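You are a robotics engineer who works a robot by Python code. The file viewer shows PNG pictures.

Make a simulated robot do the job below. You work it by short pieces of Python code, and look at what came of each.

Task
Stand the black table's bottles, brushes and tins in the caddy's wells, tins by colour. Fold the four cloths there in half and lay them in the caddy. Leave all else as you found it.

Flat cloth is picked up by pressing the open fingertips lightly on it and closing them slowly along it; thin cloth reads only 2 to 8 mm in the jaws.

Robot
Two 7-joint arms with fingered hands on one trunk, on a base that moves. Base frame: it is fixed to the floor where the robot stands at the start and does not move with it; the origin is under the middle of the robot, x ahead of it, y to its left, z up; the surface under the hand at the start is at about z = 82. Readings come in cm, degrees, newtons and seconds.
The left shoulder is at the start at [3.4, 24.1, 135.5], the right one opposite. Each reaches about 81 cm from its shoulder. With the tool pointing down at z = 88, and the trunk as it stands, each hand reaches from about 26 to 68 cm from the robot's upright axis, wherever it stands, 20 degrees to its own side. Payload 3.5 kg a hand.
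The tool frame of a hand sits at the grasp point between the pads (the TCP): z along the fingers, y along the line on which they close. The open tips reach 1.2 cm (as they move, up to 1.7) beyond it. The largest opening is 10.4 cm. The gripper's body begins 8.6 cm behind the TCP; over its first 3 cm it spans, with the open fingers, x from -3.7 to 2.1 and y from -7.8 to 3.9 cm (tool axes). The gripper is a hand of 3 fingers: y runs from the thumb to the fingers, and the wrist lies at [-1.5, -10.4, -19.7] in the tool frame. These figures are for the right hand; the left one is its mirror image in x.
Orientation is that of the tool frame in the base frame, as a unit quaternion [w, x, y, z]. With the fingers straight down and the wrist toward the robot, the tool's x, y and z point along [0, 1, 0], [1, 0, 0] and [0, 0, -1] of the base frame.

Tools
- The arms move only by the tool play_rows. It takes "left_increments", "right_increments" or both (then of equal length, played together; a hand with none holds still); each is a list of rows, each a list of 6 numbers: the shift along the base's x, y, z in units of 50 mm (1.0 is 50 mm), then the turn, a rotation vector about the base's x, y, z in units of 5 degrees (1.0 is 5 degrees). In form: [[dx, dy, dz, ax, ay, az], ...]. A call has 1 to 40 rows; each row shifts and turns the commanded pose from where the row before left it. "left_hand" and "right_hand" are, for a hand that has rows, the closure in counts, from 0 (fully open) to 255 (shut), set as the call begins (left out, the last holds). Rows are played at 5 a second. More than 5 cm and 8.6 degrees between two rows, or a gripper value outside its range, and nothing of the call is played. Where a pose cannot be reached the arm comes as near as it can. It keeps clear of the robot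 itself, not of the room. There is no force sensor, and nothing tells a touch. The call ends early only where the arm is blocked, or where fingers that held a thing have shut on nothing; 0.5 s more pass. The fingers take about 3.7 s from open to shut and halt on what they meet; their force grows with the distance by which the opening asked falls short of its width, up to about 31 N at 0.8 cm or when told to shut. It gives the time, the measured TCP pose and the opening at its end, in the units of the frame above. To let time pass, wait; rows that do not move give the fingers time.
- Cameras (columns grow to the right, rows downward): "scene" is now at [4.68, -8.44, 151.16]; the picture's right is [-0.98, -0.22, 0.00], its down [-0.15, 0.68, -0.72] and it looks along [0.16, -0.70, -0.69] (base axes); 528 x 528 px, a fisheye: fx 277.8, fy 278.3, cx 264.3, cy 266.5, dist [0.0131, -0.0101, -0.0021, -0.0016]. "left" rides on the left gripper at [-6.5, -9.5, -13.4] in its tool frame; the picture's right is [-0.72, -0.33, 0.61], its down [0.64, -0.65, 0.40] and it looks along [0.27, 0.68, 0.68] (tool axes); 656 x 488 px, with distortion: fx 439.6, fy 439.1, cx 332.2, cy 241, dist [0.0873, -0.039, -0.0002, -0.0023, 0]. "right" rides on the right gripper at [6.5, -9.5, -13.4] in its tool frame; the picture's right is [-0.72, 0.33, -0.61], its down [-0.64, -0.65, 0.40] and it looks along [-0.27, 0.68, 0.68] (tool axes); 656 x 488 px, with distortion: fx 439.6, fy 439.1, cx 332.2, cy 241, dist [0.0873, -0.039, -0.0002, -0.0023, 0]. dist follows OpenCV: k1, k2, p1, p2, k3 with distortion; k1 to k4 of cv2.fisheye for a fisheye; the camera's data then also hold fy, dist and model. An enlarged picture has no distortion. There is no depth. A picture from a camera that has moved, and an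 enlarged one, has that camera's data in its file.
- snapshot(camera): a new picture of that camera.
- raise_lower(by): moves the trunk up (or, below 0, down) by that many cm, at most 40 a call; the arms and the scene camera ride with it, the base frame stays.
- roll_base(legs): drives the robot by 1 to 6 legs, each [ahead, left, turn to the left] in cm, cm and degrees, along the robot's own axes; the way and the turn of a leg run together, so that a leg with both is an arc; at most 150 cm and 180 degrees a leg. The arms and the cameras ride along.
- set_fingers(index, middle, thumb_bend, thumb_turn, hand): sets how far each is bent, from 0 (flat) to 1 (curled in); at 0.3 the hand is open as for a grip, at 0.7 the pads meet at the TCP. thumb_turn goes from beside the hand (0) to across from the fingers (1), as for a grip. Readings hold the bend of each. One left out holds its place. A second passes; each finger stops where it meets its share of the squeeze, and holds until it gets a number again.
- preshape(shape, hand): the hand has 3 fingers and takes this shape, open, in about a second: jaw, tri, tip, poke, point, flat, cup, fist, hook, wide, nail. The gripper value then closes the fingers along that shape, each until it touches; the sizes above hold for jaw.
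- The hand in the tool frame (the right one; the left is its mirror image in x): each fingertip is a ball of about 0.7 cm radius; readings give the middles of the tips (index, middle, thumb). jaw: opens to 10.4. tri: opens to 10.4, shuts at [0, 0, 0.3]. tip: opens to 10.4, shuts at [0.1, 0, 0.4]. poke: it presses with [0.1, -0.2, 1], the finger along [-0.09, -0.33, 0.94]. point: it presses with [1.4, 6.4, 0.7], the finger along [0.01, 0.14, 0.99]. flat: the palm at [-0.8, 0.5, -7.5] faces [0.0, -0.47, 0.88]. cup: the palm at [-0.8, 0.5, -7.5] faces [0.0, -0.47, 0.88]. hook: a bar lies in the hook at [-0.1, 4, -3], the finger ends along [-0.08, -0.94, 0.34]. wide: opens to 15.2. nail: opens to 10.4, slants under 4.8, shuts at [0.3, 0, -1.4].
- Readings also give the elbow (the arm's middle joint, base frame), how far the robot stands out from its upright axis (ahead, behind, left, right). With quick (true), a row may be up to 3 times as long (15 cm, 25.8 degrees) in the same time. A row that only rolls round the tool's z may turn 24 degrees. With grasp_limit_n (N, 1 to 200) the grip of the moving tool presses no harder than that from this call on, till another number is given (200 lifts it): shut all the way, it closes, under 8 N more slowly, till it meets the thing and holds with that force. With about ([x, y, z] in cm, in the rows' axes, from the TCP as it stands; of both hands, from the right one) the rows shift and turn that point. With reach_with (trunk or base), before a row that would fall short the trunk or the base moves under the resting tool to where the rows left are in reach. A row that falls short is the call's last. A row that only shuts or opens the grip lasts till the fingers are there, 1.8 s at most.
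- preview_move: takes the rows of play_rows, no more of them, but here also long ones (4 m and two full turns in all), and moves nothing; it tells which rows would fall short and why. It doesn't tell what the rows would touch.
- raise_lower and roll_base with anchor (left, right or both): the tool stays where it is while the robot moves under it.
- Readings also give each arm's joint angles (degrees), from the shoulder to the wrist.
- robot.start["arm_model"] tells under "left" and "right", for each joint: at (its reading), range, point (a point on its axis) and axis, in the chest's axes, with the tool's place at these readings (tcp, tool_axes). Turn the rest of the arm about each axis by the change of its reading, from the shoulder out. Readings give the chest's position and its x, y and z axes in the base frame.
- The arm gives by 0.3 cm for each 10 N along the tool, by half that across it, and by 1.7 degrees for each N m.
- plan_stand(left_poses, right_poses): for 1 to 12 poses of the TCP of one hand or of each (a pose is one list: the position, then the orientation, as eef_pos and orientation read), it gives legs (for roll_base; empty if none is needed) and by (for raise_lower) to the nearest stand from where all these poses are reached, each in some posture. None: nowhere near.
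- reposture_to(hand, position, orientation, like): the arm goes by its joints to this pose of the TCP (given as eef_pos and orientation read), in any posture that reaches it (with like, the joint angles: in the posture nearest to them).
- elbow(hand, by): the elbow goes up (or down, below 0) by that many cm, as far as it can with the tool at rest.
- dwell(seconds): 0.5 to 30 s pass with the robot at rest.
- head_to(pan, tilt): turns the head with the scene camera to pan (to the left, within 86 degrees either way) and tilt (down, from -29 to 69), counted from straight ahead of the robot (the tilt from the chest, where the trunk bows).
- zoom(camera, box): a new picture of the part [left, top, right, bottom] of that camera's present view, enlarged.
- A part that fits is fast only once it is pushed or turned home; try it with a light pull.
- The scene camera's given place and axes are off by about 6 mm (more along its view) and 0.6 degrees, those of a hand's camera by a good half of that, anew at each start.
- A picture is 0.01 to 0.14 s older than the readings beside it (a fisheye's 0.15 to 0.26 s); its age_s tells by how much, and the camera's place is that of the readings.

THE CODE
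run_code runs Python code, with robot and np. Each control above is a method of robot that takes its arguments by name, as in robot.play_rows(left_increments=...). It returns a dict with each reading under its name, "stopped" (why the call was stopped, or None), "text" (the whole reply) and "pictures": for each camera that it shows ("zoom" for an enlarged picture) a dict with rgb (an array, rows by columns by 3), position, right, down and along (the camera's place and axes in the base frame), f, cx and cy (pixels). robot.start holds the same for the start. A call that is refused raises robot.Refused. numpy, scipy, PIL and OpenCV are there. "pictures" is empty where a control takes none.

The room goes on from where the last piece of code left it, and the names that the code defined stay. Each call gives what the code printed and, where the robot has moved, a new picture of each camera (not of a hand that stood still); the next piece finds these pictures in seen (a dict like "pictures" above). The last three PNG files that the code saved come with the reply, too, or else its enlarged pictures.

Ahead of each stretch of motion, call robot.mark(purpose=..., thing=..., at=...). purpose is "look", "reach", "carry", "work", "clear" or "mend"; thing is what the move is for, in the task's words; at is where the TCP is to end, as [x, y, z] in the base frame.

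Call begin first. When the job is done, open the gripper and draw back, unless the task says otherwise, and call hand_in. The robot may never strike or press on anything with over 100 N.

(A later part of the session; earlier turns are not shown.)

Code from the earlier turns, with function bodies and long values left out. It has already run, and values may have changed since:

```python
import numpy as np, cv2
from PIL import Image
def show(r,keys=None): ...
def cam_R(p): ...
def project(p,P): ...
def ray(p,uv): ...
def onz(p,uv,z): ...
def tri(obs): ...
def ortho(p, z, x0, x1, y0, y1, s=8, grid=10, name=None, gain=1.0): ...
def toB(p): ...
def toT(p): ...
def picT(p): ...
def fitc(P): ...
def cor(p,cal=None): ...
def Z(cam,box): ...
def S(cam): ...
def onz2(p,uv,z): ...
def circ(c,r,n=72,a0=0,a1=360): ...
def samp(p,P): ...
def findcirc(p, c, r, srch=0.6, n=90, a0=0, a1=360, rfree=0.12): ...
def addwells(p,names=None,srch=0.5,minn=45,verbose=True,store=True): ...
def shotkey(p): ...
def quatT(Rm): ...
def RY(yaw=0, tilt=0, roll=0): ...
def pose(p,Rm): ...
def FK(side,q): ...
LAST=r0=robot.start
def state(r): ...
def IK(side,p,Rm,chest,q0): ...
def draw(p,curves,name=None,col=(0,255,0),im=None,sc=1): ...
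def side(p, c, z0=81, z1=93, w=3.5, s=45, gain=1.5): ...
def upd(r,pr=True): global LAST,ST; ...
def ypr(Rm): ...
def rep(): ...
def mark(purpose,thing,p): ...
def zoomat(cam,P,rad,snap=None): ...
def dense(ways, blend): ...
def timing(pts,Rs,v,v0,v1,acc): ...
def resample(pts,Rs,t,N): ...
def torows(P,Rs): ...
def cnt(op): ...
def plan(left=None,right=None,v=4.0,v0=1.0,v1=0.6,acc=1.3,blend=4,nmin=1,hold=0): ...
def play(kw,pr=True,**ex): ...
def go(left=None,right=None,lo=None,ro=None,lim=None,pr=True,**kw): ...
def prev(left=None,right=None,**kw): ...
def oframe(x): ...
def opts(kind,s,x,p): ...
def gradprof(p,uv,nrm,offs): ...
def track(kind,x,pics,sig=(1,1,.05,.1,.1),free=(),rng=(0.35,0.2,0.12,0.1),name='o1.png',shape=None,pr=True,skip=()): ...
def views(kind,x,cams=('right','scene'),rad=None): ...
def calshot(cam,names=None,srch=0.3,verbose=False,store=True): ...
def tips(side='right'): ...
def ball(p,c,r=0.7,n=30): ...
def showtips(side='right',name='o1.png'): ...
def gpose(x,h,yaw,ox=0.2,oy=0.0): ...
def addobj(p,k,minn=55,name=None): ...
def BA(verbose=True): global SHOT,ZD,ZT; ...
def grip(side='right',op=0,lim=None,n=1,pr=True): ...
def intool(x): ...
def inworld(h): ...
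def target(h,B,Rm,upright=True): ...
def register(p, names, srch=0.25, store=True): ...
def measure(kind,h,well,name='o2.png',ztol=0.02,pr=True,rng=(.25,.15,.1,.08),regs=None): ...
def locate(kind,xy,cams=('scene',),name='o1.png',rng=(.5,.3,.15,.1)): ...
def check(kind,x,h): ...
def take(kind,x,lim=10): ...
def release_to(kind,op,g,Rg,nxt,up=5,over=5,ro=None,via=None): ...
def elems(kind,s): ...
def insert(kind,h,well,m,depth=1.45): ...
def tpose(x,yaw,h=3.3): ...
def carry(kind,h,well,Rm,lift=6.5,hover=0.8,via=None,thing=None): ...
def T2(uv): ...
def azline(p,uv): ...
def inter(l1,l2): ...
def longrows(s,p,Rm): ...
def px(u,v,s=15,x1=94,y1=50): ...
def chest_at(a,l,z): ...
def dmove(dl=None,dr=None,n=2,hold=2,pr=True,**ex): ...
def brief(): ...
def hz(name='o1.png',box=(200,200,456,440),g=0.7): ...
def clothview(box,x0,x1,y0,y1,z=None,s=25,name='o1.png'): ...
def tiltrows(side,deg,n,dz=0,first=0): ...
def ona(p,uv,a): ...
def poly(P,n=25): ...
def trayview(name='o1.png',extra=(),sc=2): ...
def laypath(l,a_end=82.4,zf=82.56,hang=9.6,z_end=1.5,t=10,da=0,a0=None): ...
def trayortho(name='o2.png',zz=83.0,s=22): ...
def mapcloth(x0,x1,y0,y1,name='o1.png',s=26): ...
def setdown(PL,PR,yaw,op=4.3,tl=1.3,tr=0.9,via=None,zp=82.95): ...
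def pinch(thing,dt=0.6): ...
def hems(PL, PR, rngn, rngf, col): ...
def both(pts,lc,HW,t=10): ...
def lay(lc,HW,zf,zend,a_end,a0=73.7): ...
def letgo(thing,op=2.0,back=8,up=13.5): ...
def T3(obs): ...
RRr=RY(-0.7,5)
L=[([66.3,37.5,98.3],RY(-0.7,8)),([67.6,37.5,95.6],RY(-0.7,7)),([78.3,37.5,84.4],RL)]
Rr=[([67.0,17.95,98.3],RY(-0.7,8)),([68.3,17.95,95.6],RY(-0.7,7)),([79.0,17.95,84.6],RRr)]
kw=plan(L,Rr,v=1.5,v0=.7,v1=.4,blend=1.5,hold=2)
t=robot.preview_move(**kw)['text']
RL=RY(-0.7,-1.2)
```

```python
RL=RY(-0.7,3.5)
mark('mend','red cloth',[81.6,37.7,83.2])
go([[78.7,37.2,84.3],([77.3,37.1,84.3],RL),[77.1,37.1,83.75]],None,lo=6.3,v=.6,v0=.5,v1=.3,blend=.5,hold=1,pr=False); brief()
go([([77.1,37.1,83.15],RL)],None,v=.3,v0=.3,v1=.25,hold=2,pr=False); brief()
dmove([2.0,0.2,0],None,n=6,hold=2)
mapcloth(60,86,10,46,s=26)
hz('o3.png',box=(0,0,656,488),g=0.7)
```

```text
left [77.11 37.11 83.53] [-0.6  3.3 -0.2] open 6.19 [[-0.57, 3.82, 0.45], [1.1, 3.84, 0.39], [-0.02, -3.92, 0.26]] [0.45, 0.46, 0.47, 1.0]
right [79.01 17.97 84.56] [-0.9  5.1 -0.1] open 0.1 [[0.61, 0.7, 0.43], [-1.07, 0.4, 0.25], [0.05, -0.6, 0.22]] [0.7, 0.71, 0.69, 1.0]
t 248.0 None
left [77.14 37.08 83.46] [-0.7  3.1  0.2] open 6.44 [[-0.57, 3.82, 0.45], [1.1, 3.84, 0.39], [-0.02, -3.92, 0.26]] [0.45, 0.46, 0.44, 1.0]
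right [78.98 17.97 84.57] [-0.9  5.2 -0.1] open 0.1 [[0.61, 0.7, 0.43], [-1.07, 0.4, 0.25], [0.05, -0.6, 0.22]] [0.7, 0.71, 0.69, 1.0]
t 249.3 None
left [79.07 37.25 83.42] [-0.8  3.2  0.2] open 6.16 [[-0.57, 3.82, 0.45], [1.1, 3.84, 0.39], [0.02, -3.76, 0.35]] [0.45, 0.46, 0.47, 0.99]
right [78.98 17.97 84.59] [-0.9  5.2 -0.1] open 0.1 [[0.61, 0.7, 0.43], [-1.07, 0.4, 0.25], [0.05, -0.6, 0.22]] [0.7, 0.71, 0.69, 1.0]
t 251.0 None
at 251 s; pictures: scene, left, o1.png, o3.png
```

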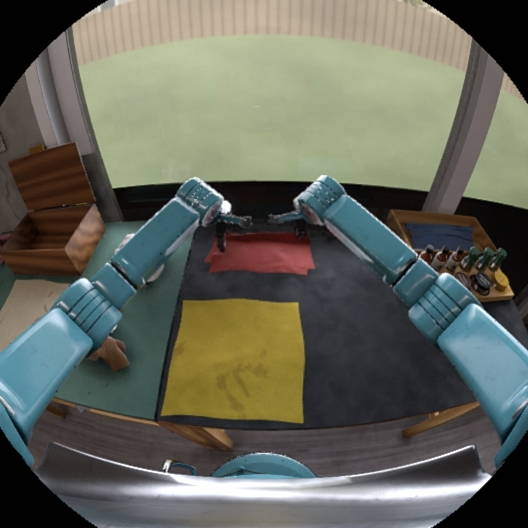

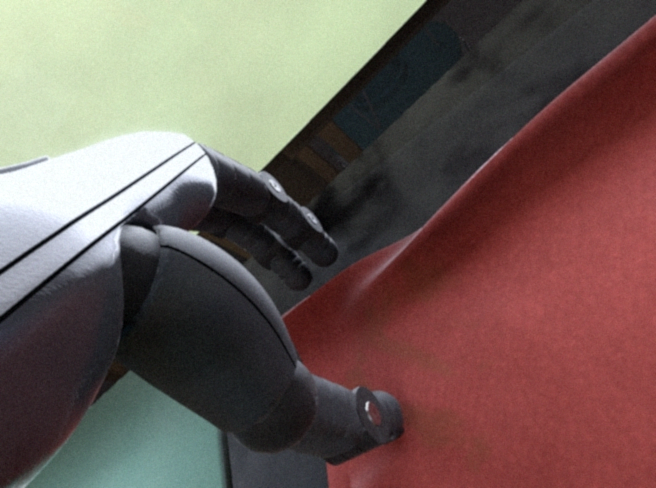

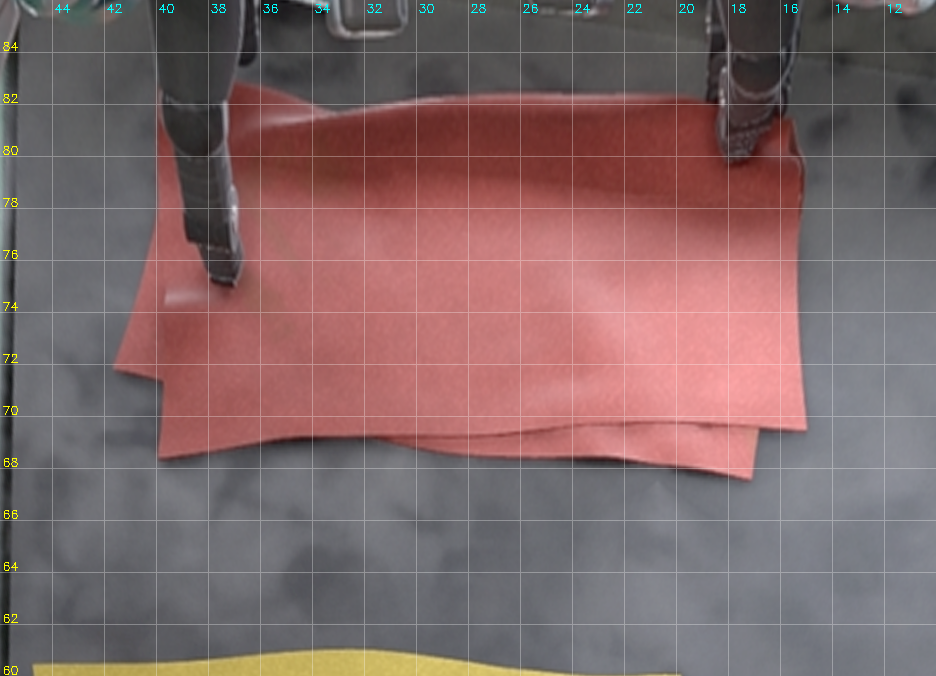

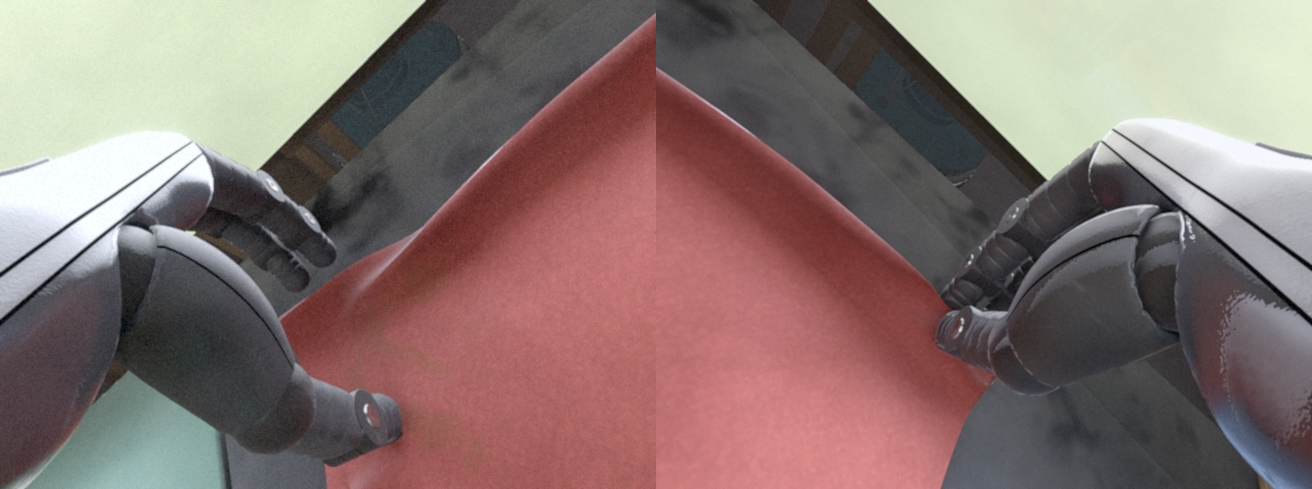

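```python
dmove([2.6,0.35,0],None,n=7,hold=2)
mapcloth(62,88,10,46,s=26)
hz('o3.png',box=(0,0,656,488),g=0.7)
```

```text
left [81.67 37.54 83.45] [-0.8  3.2  0.3] open 6.26 [[-0.57, 3.82, 0.45], [1.1, 3.84, 0.39], [-0.03, -3.96, 0.28]] [0.45, 0.46, 0.46, 1.0]
right [78.98 17.97 84.59] [-0.9  5.2 -0.1] open 0.1 [[0.61, 0.7, 0.43], [-1.07, 0.4, 0.25], [0.05, -0.6, 0.22]] [0.7, 0.71, 0.69, 1.0]
t 252.9 None
at 253 s; pictures: scene, left, o1.png, o3.png
```

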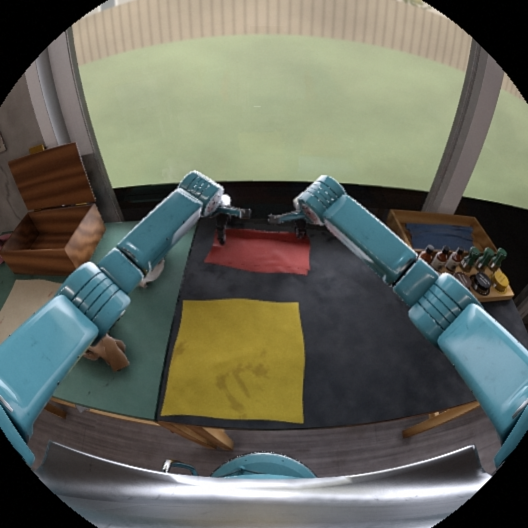

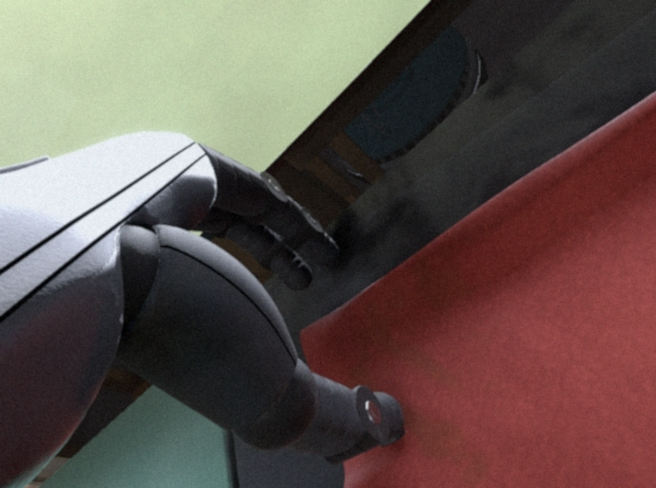

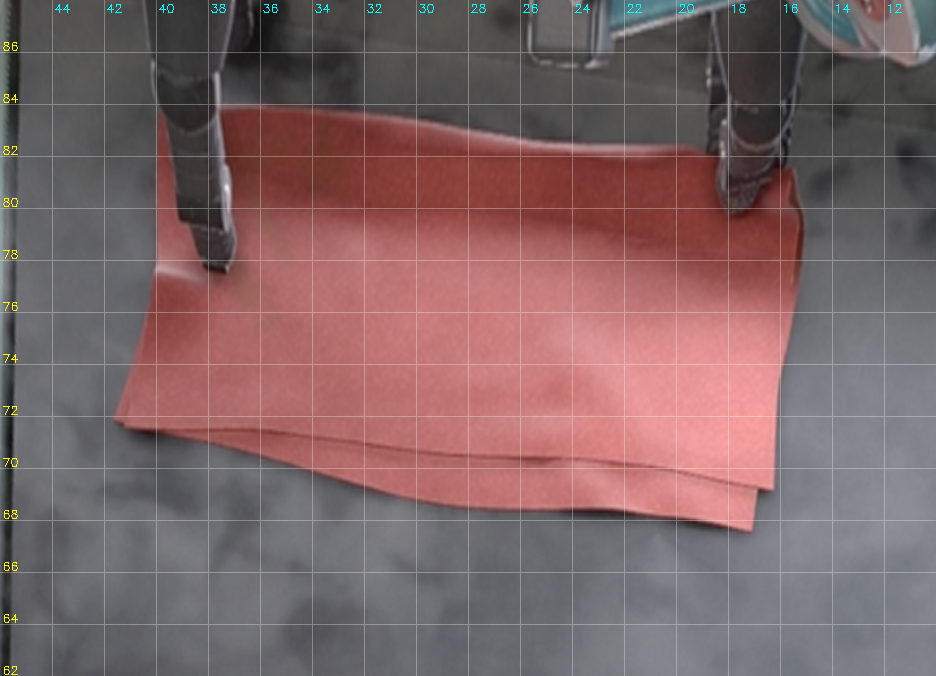

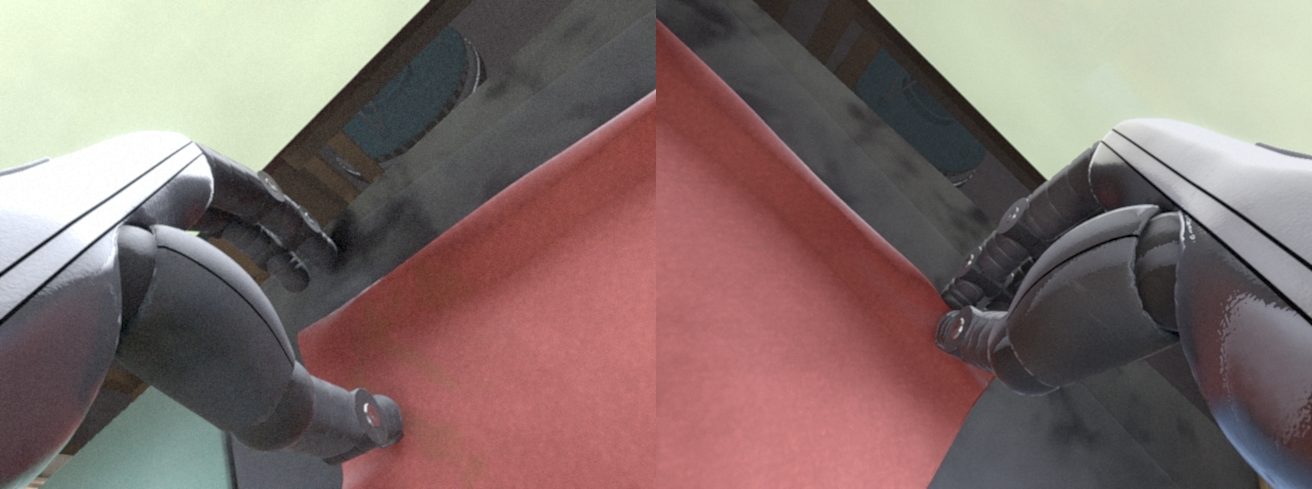

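```python
sn=cor(S('scene')); cl=cor(S('left'))
# crest silhouette: plane from head camera through (84,38..39.7,82.09), rays from the left camera
o=np.array(sn['position']); print(o, cl['position'])
for uv,la in (((301,331),39.7),((337,310),37.5),((400,267),34),((500,196),30)):
    d=ray(cl,uv)[0]; c=np.array(cl['position'])
    aa={39.7:83.6,37.5:83.9,34:83.8,30:83.3}[la]
    n=np.cross(np.array([aa,la,82.09])-o,[0,1,0]); t=n@(o-c)/(n@d); print(np.round(c+t*d,2))
z=cor(zoomat('scene',[[80,42,82],[80,33,82],[84,42,86],[75,33,82]],1,S('scene')))
Image.fromarray((255*(z['rgb']/255.)**0.6).astype(np.uint8)).save('o2.png')
```

```text
[ 26.85279738  27.35742683 130.95478616] [71.31863432 30.96907218 96.2962523 ]
[85.66 41.34 80.31]
[82.8  37.56 83.03]
[81.6  34.03 83.98]
[81.37 29.86 83.76]
at 253 s; pictures: o2.png
```

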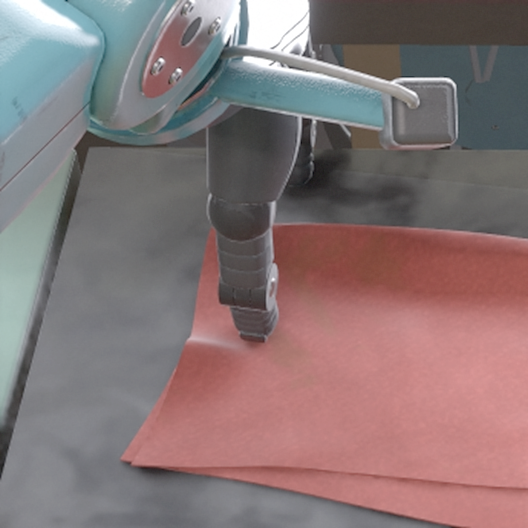

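```python
RL=RY(-3,0.0)
mark('mend','red cloth',[81.1,37.3,83.3])
go([([81.1,37.3,83.28],RL)],None,lo=2.6,lim=12,v=.3,v0=.3,v1=.3,nmin=4,hold=3,pr=False); brief()
hz('o3.png',box=(150,150,500,480),g=0.6)
mapcloth(62,88,10,46,s=26)
```

```text
left [81.23 37.39 83.12] [-3.   0.2 -0.3] open 1.96 [[-0.57, 1.19, 0.31], [1.15, 1.73, 0.29], [0.02, -1.26, 0.11]] [0.67, 0.63, 0.63, 1.0]
right [78.99 17.96 84.59] [-0.9  5.2 -0.1] open 0.1 [[0.61, 0.7, 0.43], [-1.07, 0.4, 0.25], [0.05, -0.6, 0.22]] [0.7, 0.71, 0.69, 1.0]
t 254.9 None
at 255 s; pictures: scene, left, o3.png, o1.png
```

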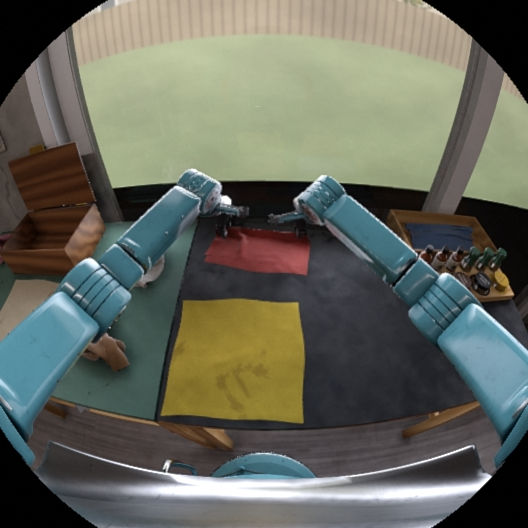

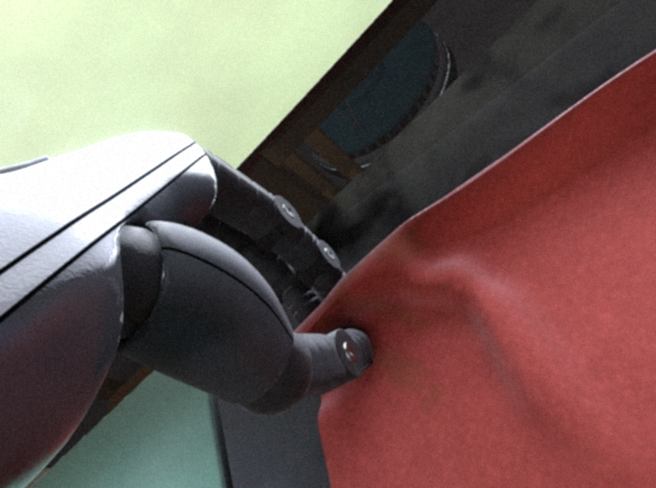

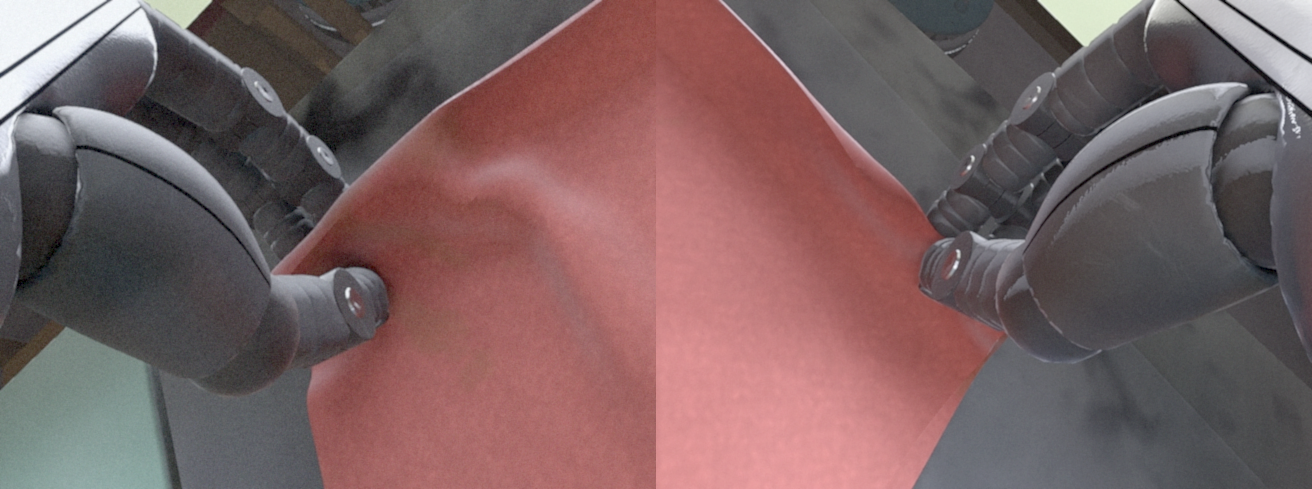

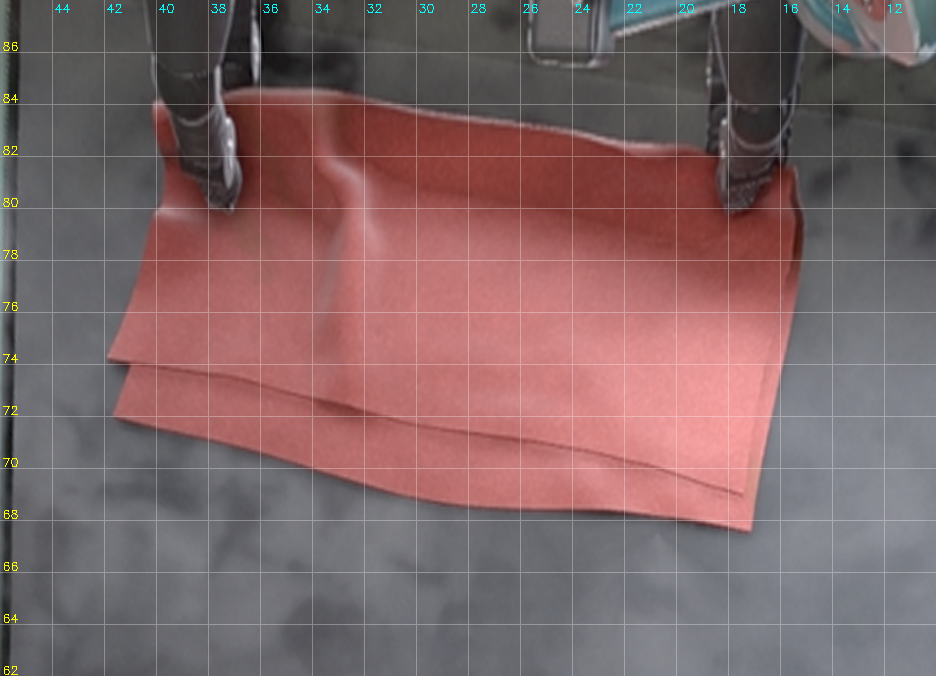

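```python
dmove([-0.25,0,0.45],None,n=2,hold=0,pr=False)
dmove([0,0,0],None,n=1,hold=3,left_hand=255,grasp_limit_n=12)
hz('o3.png',box=(150,150,500,480),g=0.6)
mapcloth(62,88,10,46,s=26)
```

```text
left [80.94 37.37 83.42] [-3.   0.1 -0.2] open 0.73 [[-0.61, 0.8, 0.29], [1.18, 0.81, 0.17], [0.07, -0.49, 0.06]] [0.7, 0.7, 0.68, 1.0]
right [79.01 17.97 84.56] [-0.9  5.1 -0.1] open 0.1 [[0.61, 0.7, 0.43], [-1.07, 0.4, 0.25], [0.05, -0.6, 0.22]] [0.7, 0.71, 0.69, 1.0]
t 257.7 None
at 258 s; pictures: scene, left, o3.png, o1.png
```

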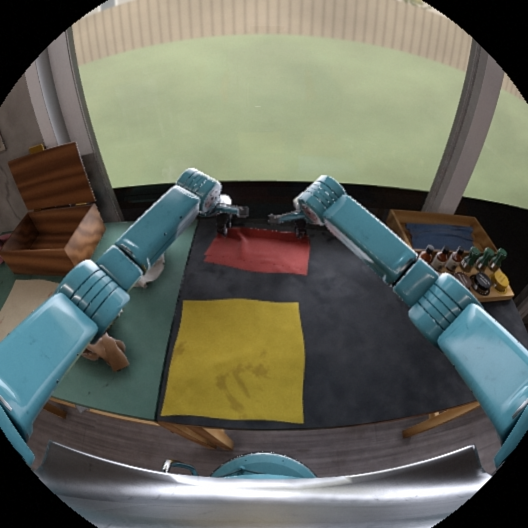

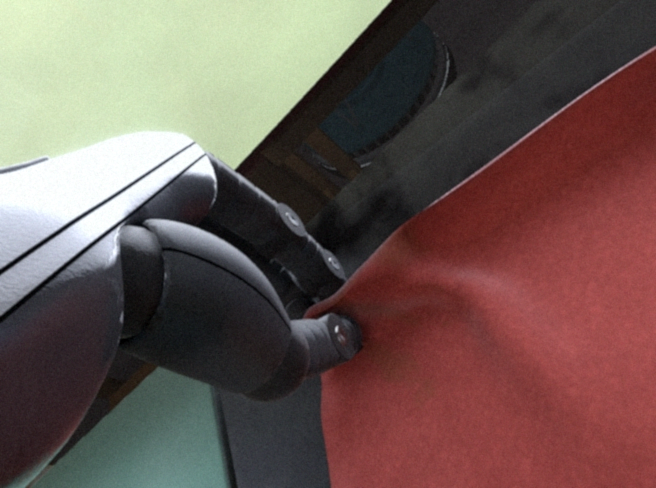

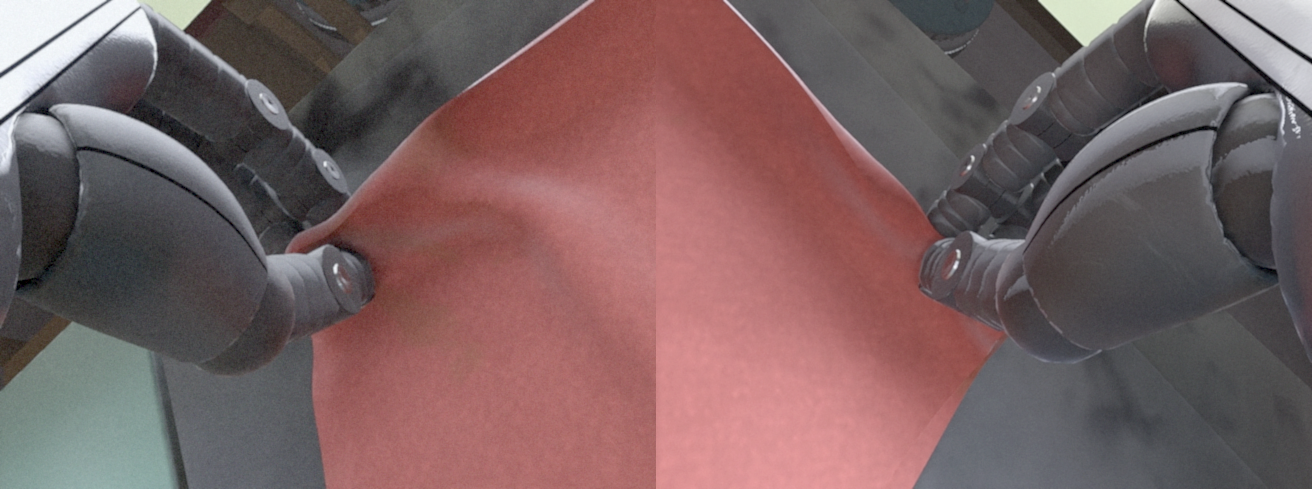

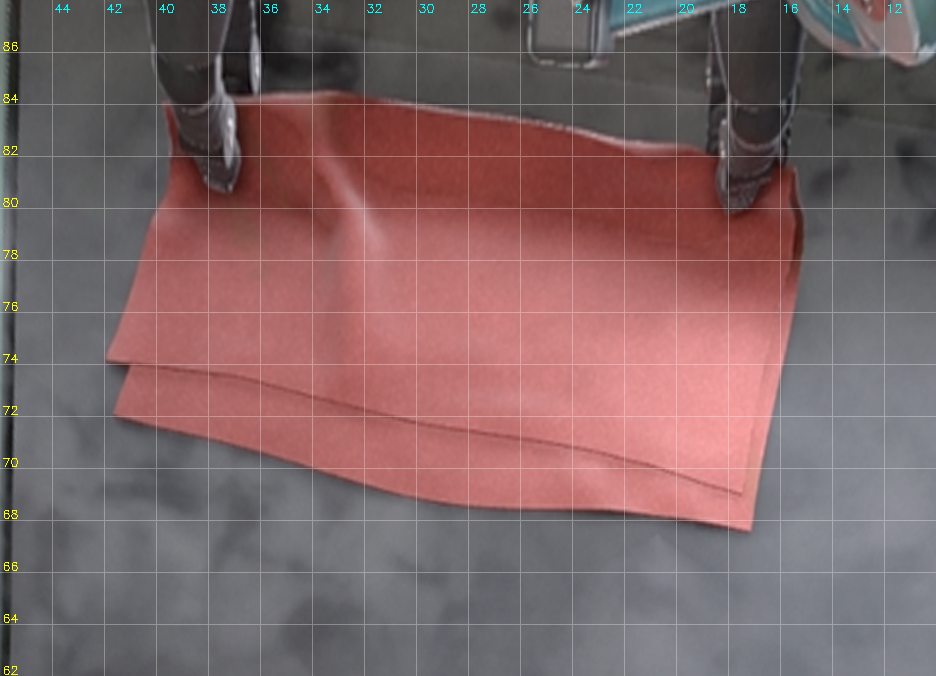

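```python
HW=9.8; lc=27.7
L=[([78.3,37.45,88.5],RY(-2,3)),([75,lc+HW,95],RY(-0.7,7)),([74.6,lc+HW,103.0],RY(-0.7,10))]
Rr=[([77.2,17.92,89.2],RY(-0.7,6)),([74.7,lc-HW,95.6],RY(-0.7,8)),([74.35,lc-HW,103.5],RY(-0.7,10))]
kw=plan(L,Rr,v=2,v0=.6,blend=3,hold=2)
mark('carry','red cloth',[74.35,lc-HW,103.5])
play(kw,left_hand=255,right_hand=255); brief()
sn=S('scene'); zs=cor(zoomat('scene',[[74,lc+16,104],[74,lc-16,104],[74,lc+16,88],[74,lc-16,88]],1,sn))
Image.fromarray((255*(zs['rgb']/255.)**0.6).astype(np.uint8)).resize((1056,1056),Image.BICUBIC).save('o1.png')
```

```text
t 260.7 stopped: None
  left [ 74.59  37.52 102.97] [-0.9 10.2  0.1] open 0.45 elbow [ 46.  57. 104.] [72.9, 13.7, -41.1, 91.7, 21.0, -94.9, 40.0]
  right [ 74.33  17.87 103.51] [-0.6  9.7  0.2] open 0.1 elbow [ 46.  -2. 106.] [76.8, 14.2, -46.0, 90.3, 24.4, -94.8, 44.7]
  chest [ 16.13  27.49 116.23] pitch 9.5 base [10.3 27.2] -20.8 out [69.0, 24.0, 36.0, 37.0]
left [ 74.59  37.52 102.97] [-0.9 10.2  0.1] open 0.45 [[-0.7, 0.55, 0.23], [1.08, 0.56, 0.21], [0.07, -0.49, 0.06]] [0.7, 0.71, 0.68, 1.0]
right [ 74.33  17.87 103.51] [-0.6  9.7  0.2] open 0.1 [[0.61, 0.7, 0.43], [-1.07, 0.4, 0.25], [0.05, -0.6, 0.22]] [0.7, 0.71, 0.69, 1.0]
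t 260.7 None
at 261 s; pictures: scene, right, left, o1.png
```

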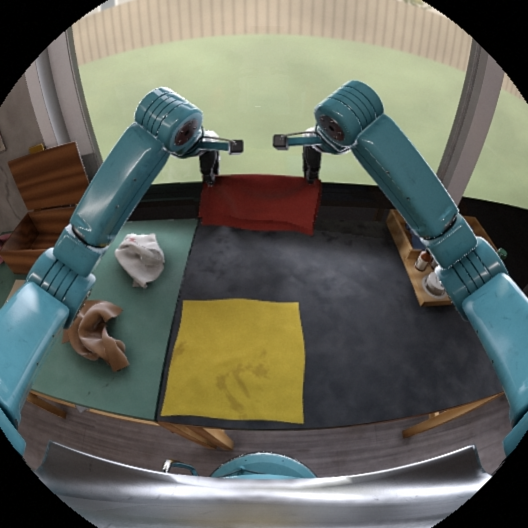

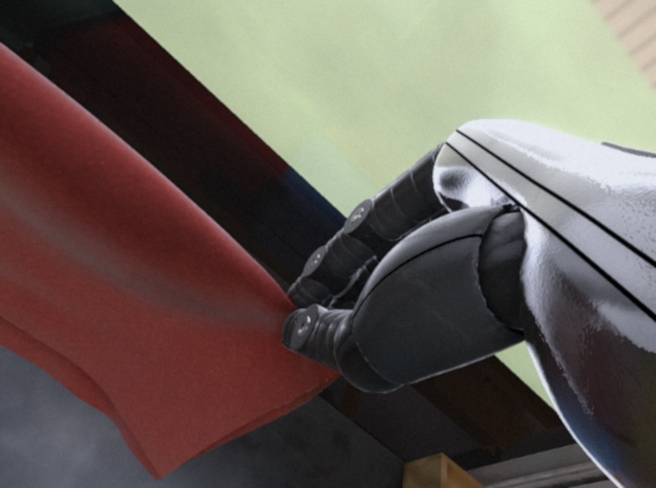

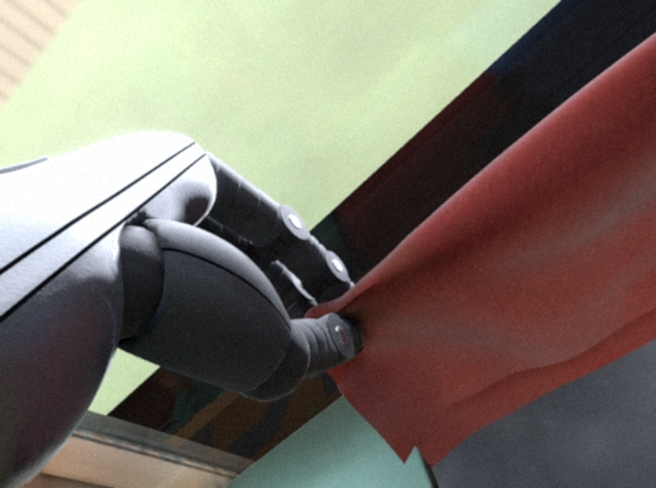

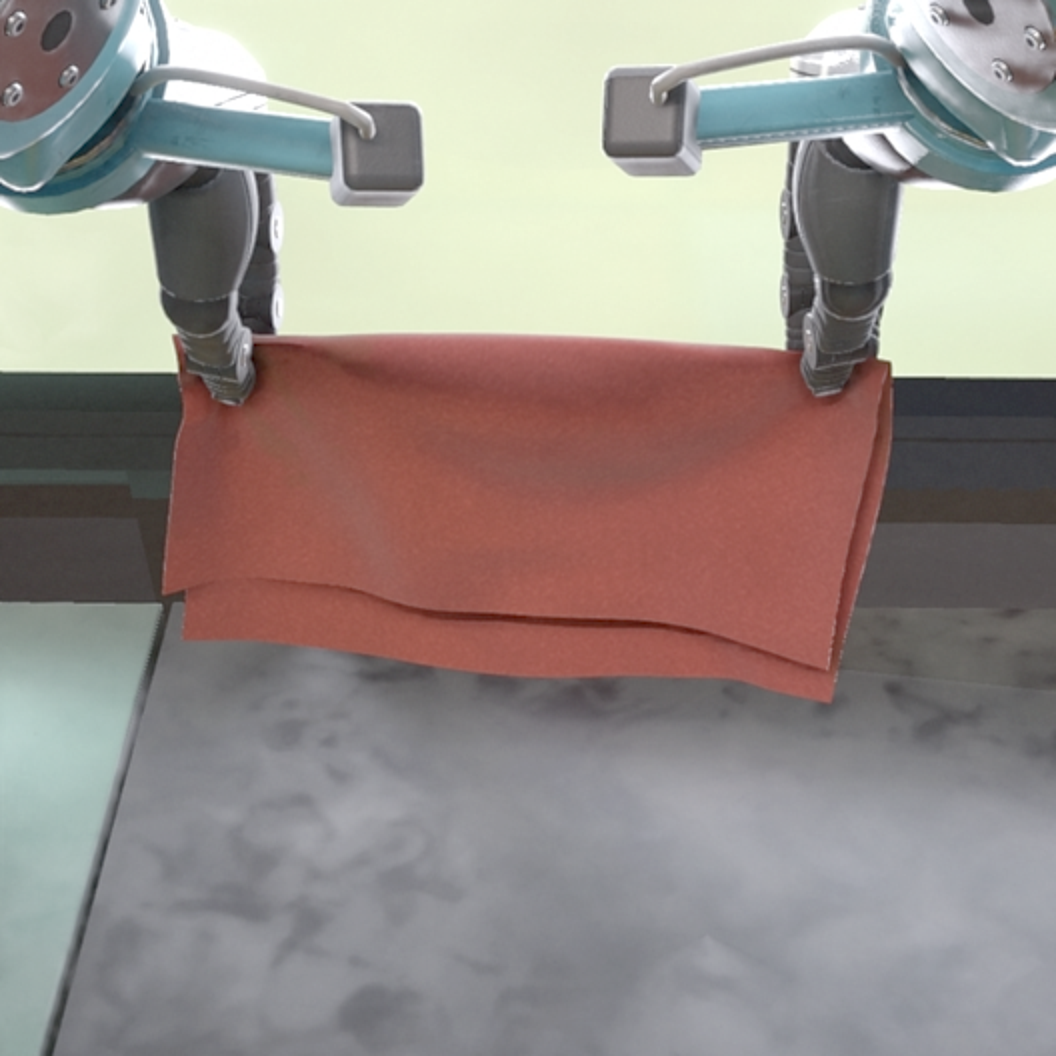

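```python
mark('carry','red cloth',[74.1,-36.5,103.5])
r=robot.roll_base(legs=[[0,-54.3,0]]); upd(r); brief()
r=robot.dwell(seconds=0.5) if False else None
z=trayview('o1.png')
hz('o3.png',box=(0,0,656,488),g=0.7)
```

```text
t 264.3 stopped: None
  left [ 74.25 -15.36 102.99] [-0.8 10.2  0.1] open 0.45 elbow [ 46.   4. 104.] [72.9, 13.8, -41.1, 91.7, 21.1, -94.9, 40.0]
  right [ 74.01 -35.03 103.5 ] [-0.6  9.7  0.2] open 0.1 elbow [ 46. -55. 106.] [76.8, 14.1, -46.0, 90.2, 24.3, -94.8, 44.7]
  chest [ 15.8  -25.53 116.24] pitch 9.5 base [  9.6 -25.3] -20.7 out [69.0, 24.0, 36.0, 37.0]
left [ 74.25 -15.36 102.99] [-0.8 10.2  0.1] open 0.45 [[-0.7, 0.55, 0.23], [1.08, 0.56, 0.21], [0.07, -0.49, 0.06]] [0.7, 0.71, 0.68, 1.0]
right [ 74.01 -35.03 103.5 ] [-0.6  9.7  0.2] open 0.1 [[0.61, 0.7, 0.43], [-1.07, 0.4, 0.25], [0.05, -0.6, 0.22]] [0.7, 0.71, 0.69, 1.0]
t 264.3 None
at 264 s; pictures: scene, right, left, o1.png, o3.png
```

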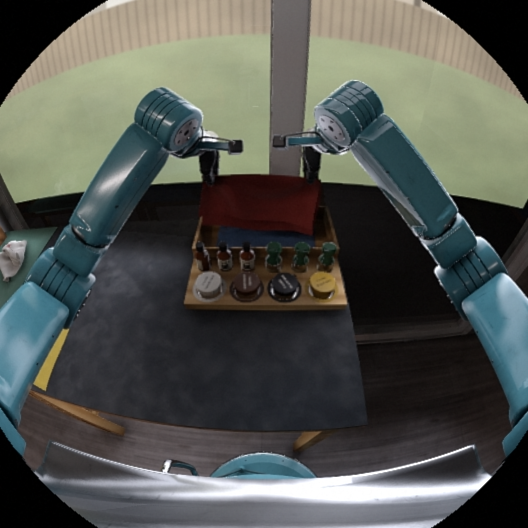

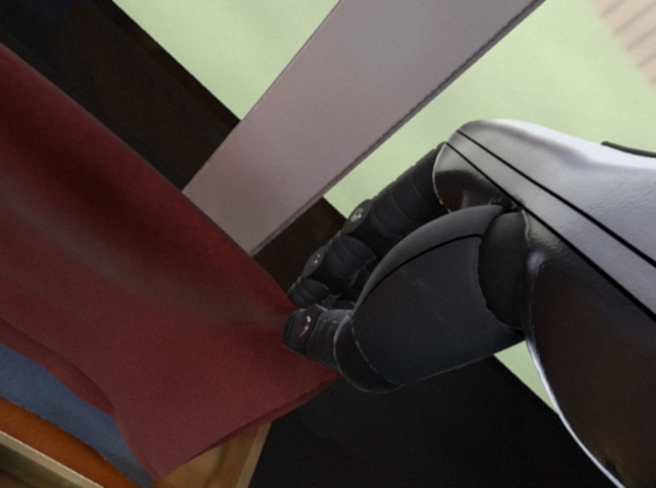

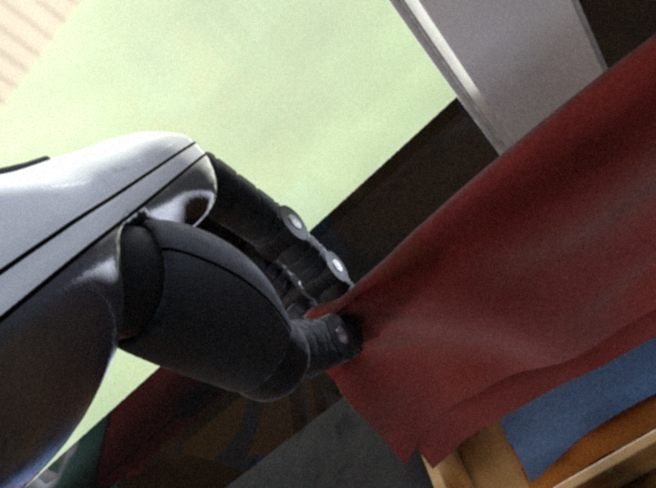

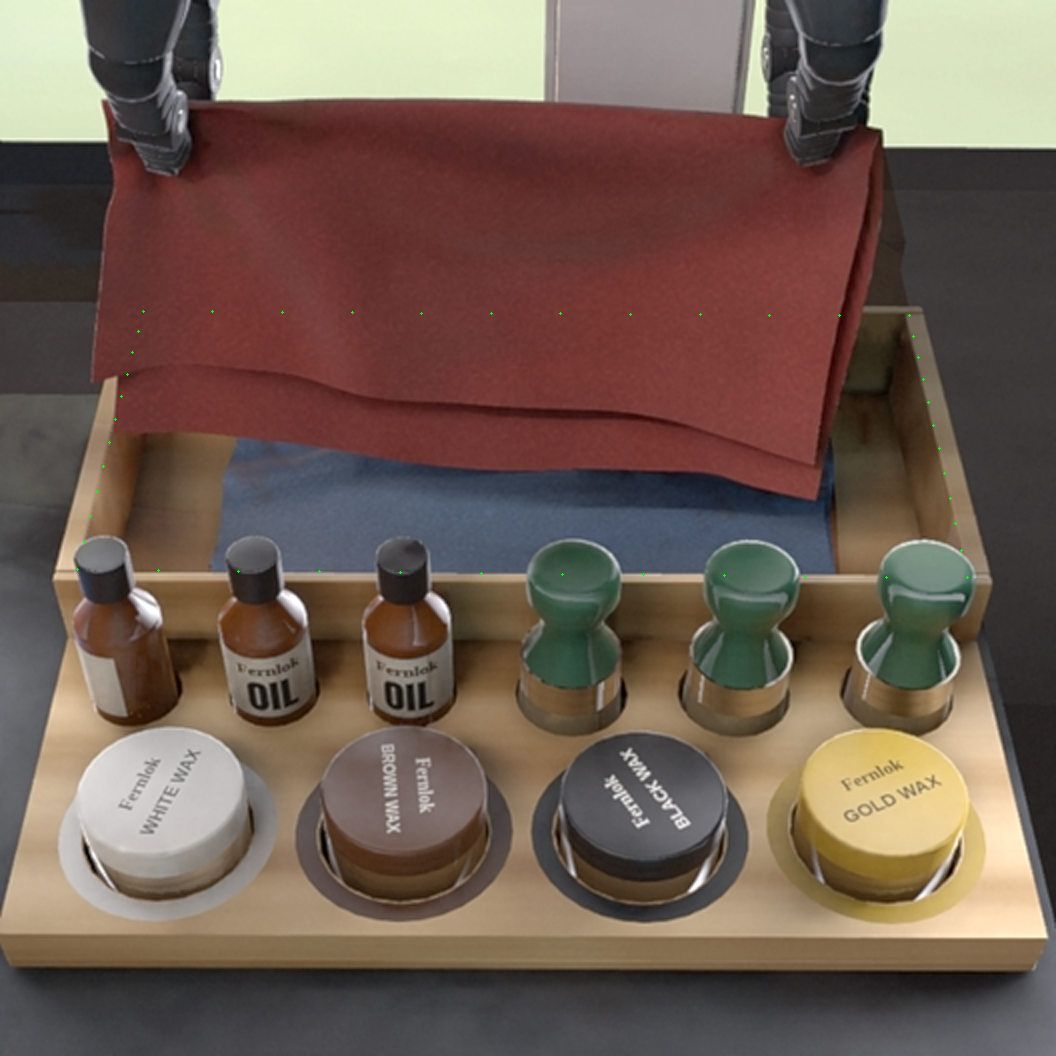

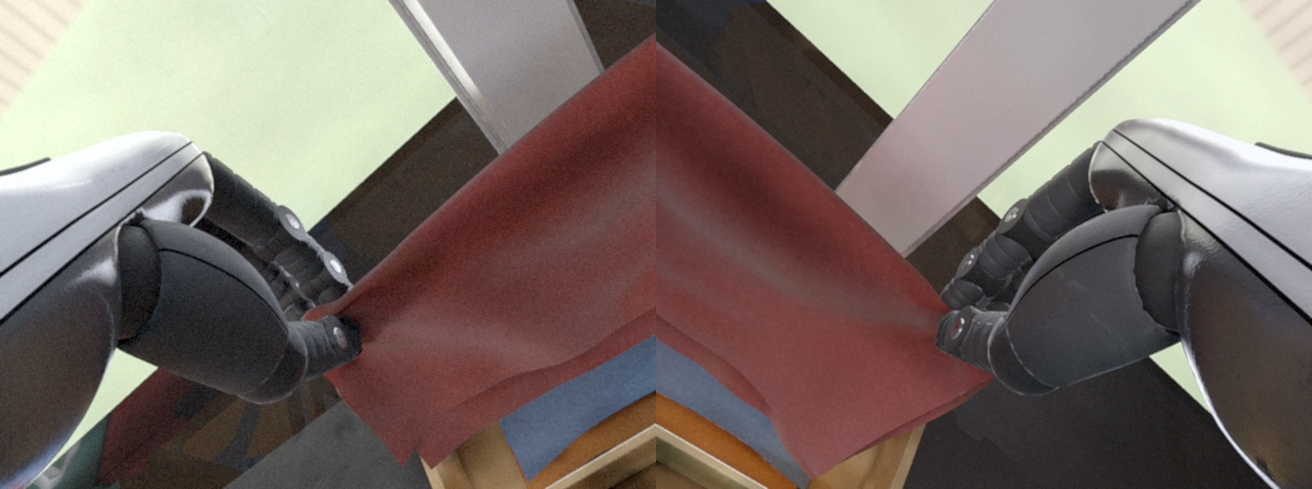

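```python
cl,cr=cor(S('left')),cor(S('right'))
print('left near',tri([(z,(92/2,381/2)),(cl,(405,463))]))
print('left far',tri([(z,(114/2,433/2)),(cl,(435,467))]))
print('right near',tri([(z,(818/2,464/2)),(cr,(157,477))]))
print('right far',tri([(z,(817/2,499/2)),(cr,(156,482))]))
for a in (72,73,74): print(a,ona(z,[(500/2,407/2),(500/2,470/2),(104/2,100/2),(882/2,128/2)],a))
print(np.round(toT(LAST['left_elbow'])),np.round(toT(LAST['right_elbow'])))
```

```text
left near (array([ 72.78, -11.83,  94.68]), [0.04, 0.04])
left far (array([ 73.05, -12.12,  92.2 ]), [0.02, 0.02])
right near (array([ 70.95, -36.05,  92.51]), [0.17, 0.17])
right far (array([ 71.42, -36.52,  90.57]), [0.01, 0.01])
72 [[ 72.  -25.5  94.2]
 [ 72.  -25.5  91.4]
 [ 72.  -14.2 105.3]
 [ 72.  -36.6 104.4]]
73 [[ 73.  -25.5  93.4]
 [ 73.  -25.5  90.5]
 [ 73.  -14.  104.7]
 [ 73.  -36.8 103.8]]
74 [[ 74.  -25.5  92.5]
 [ 74.  -25.5  89.7]
 [ 74.  -13.7 104.2]
 [ 74.  -37.1 103.2]]
[ 46.   4. 104.] [ 46. -55. 106.]
at 264 s; pictures: none, as the robot has not moved
```

```python
lc=-26.7; HW=9.7; Rm=RY(-0.7,10); Rl=RY(1.5,10)
Rr=[([75.3,lc-HW,100.0],Rm),([75.25,lc-HW,97.3],Rm),([75.5,lc-HW,94.4],Rm),([82.3,lc-HW,85.7],Rm)]
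L=[([73.9,lc+HW,98.3],Rl),([73.85,lc+HW,95.3],Rl),([74.1,lc+HW,92.0],Rl),([80.2,lc+HW,85.1],Rl)]
kw=plan(L,Rr,v=1.1,v0=.6,v1=.4,blend=1.0,hold=2); t=robot.preview_move(**kw)['text']; print(t)
if 'short' not in t:
    mark('carry','red cloth',[82.3,lc-HW,85.7])
    play(kw,left_hand=255,right_hand=255); brief()
    z=trayview('o1.png'); trayortho('o2.png',83.6); hz('o3.png',box=(0,0,656,488),g=0.7)
```

```text
every row is in reach
left fingertips at the last pose, as now bent (base frame): [[33.9, -122.0, 84.9], [34.5, -120.2, 85.0], [33.1, -120.9, 84.9]]
right fingertips at the last pose, as now bent (base frame): [[29.5, -139.7, 85.4], [28.6, -141.2, 85.5], [28.2, -139.8, 85.4]]
t 268.9 stopped: None
  left [ 80.2  -17.03  85.14] [ 1.5 10.2  0.2] open 0.45 elbow [ 43.  -0. 100.] [63.3, 6.6, -47.2, 63.8, 9.2, -64.8, 44.0]
  right [ 82.27 -36.43  85.74] [-0.5 10.2  0.1] open 0.1 elbow [ 44. -52. 102.] [67.8, 8.0, -49.8, 57.1, 15.8, -59.4, 40.8]
  chest [ 15.78 -25.54 116.24] pitch 9.5 base [  9.6 -25.3] -20.7 out [76.0, 24.0, 33.0, 34.0]
left [ 80.2  -17.03  85.14] [ 1.5 10.2  0.2] open 0.45 [[-0.7, 0.55, 0.23], [1.08, 0.56, 0.21], [0.07, -0.49, 0.06]] [0.7, 0.71, 0.68, 1.0]
right [ 82.27 -36.43  85.74] [-0.5 10.2  0.1] open 0.1 [[0.61, 0.7, 0.43], [-1.07, 0.4, 0.25], [0.05, -0.6, 0.22]] [0.7, 0.71, 0.69, 1.0]
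t 268.9 None
at 269 s; pictures: scene, right, left, o1.png, o2.png, o3.png
```

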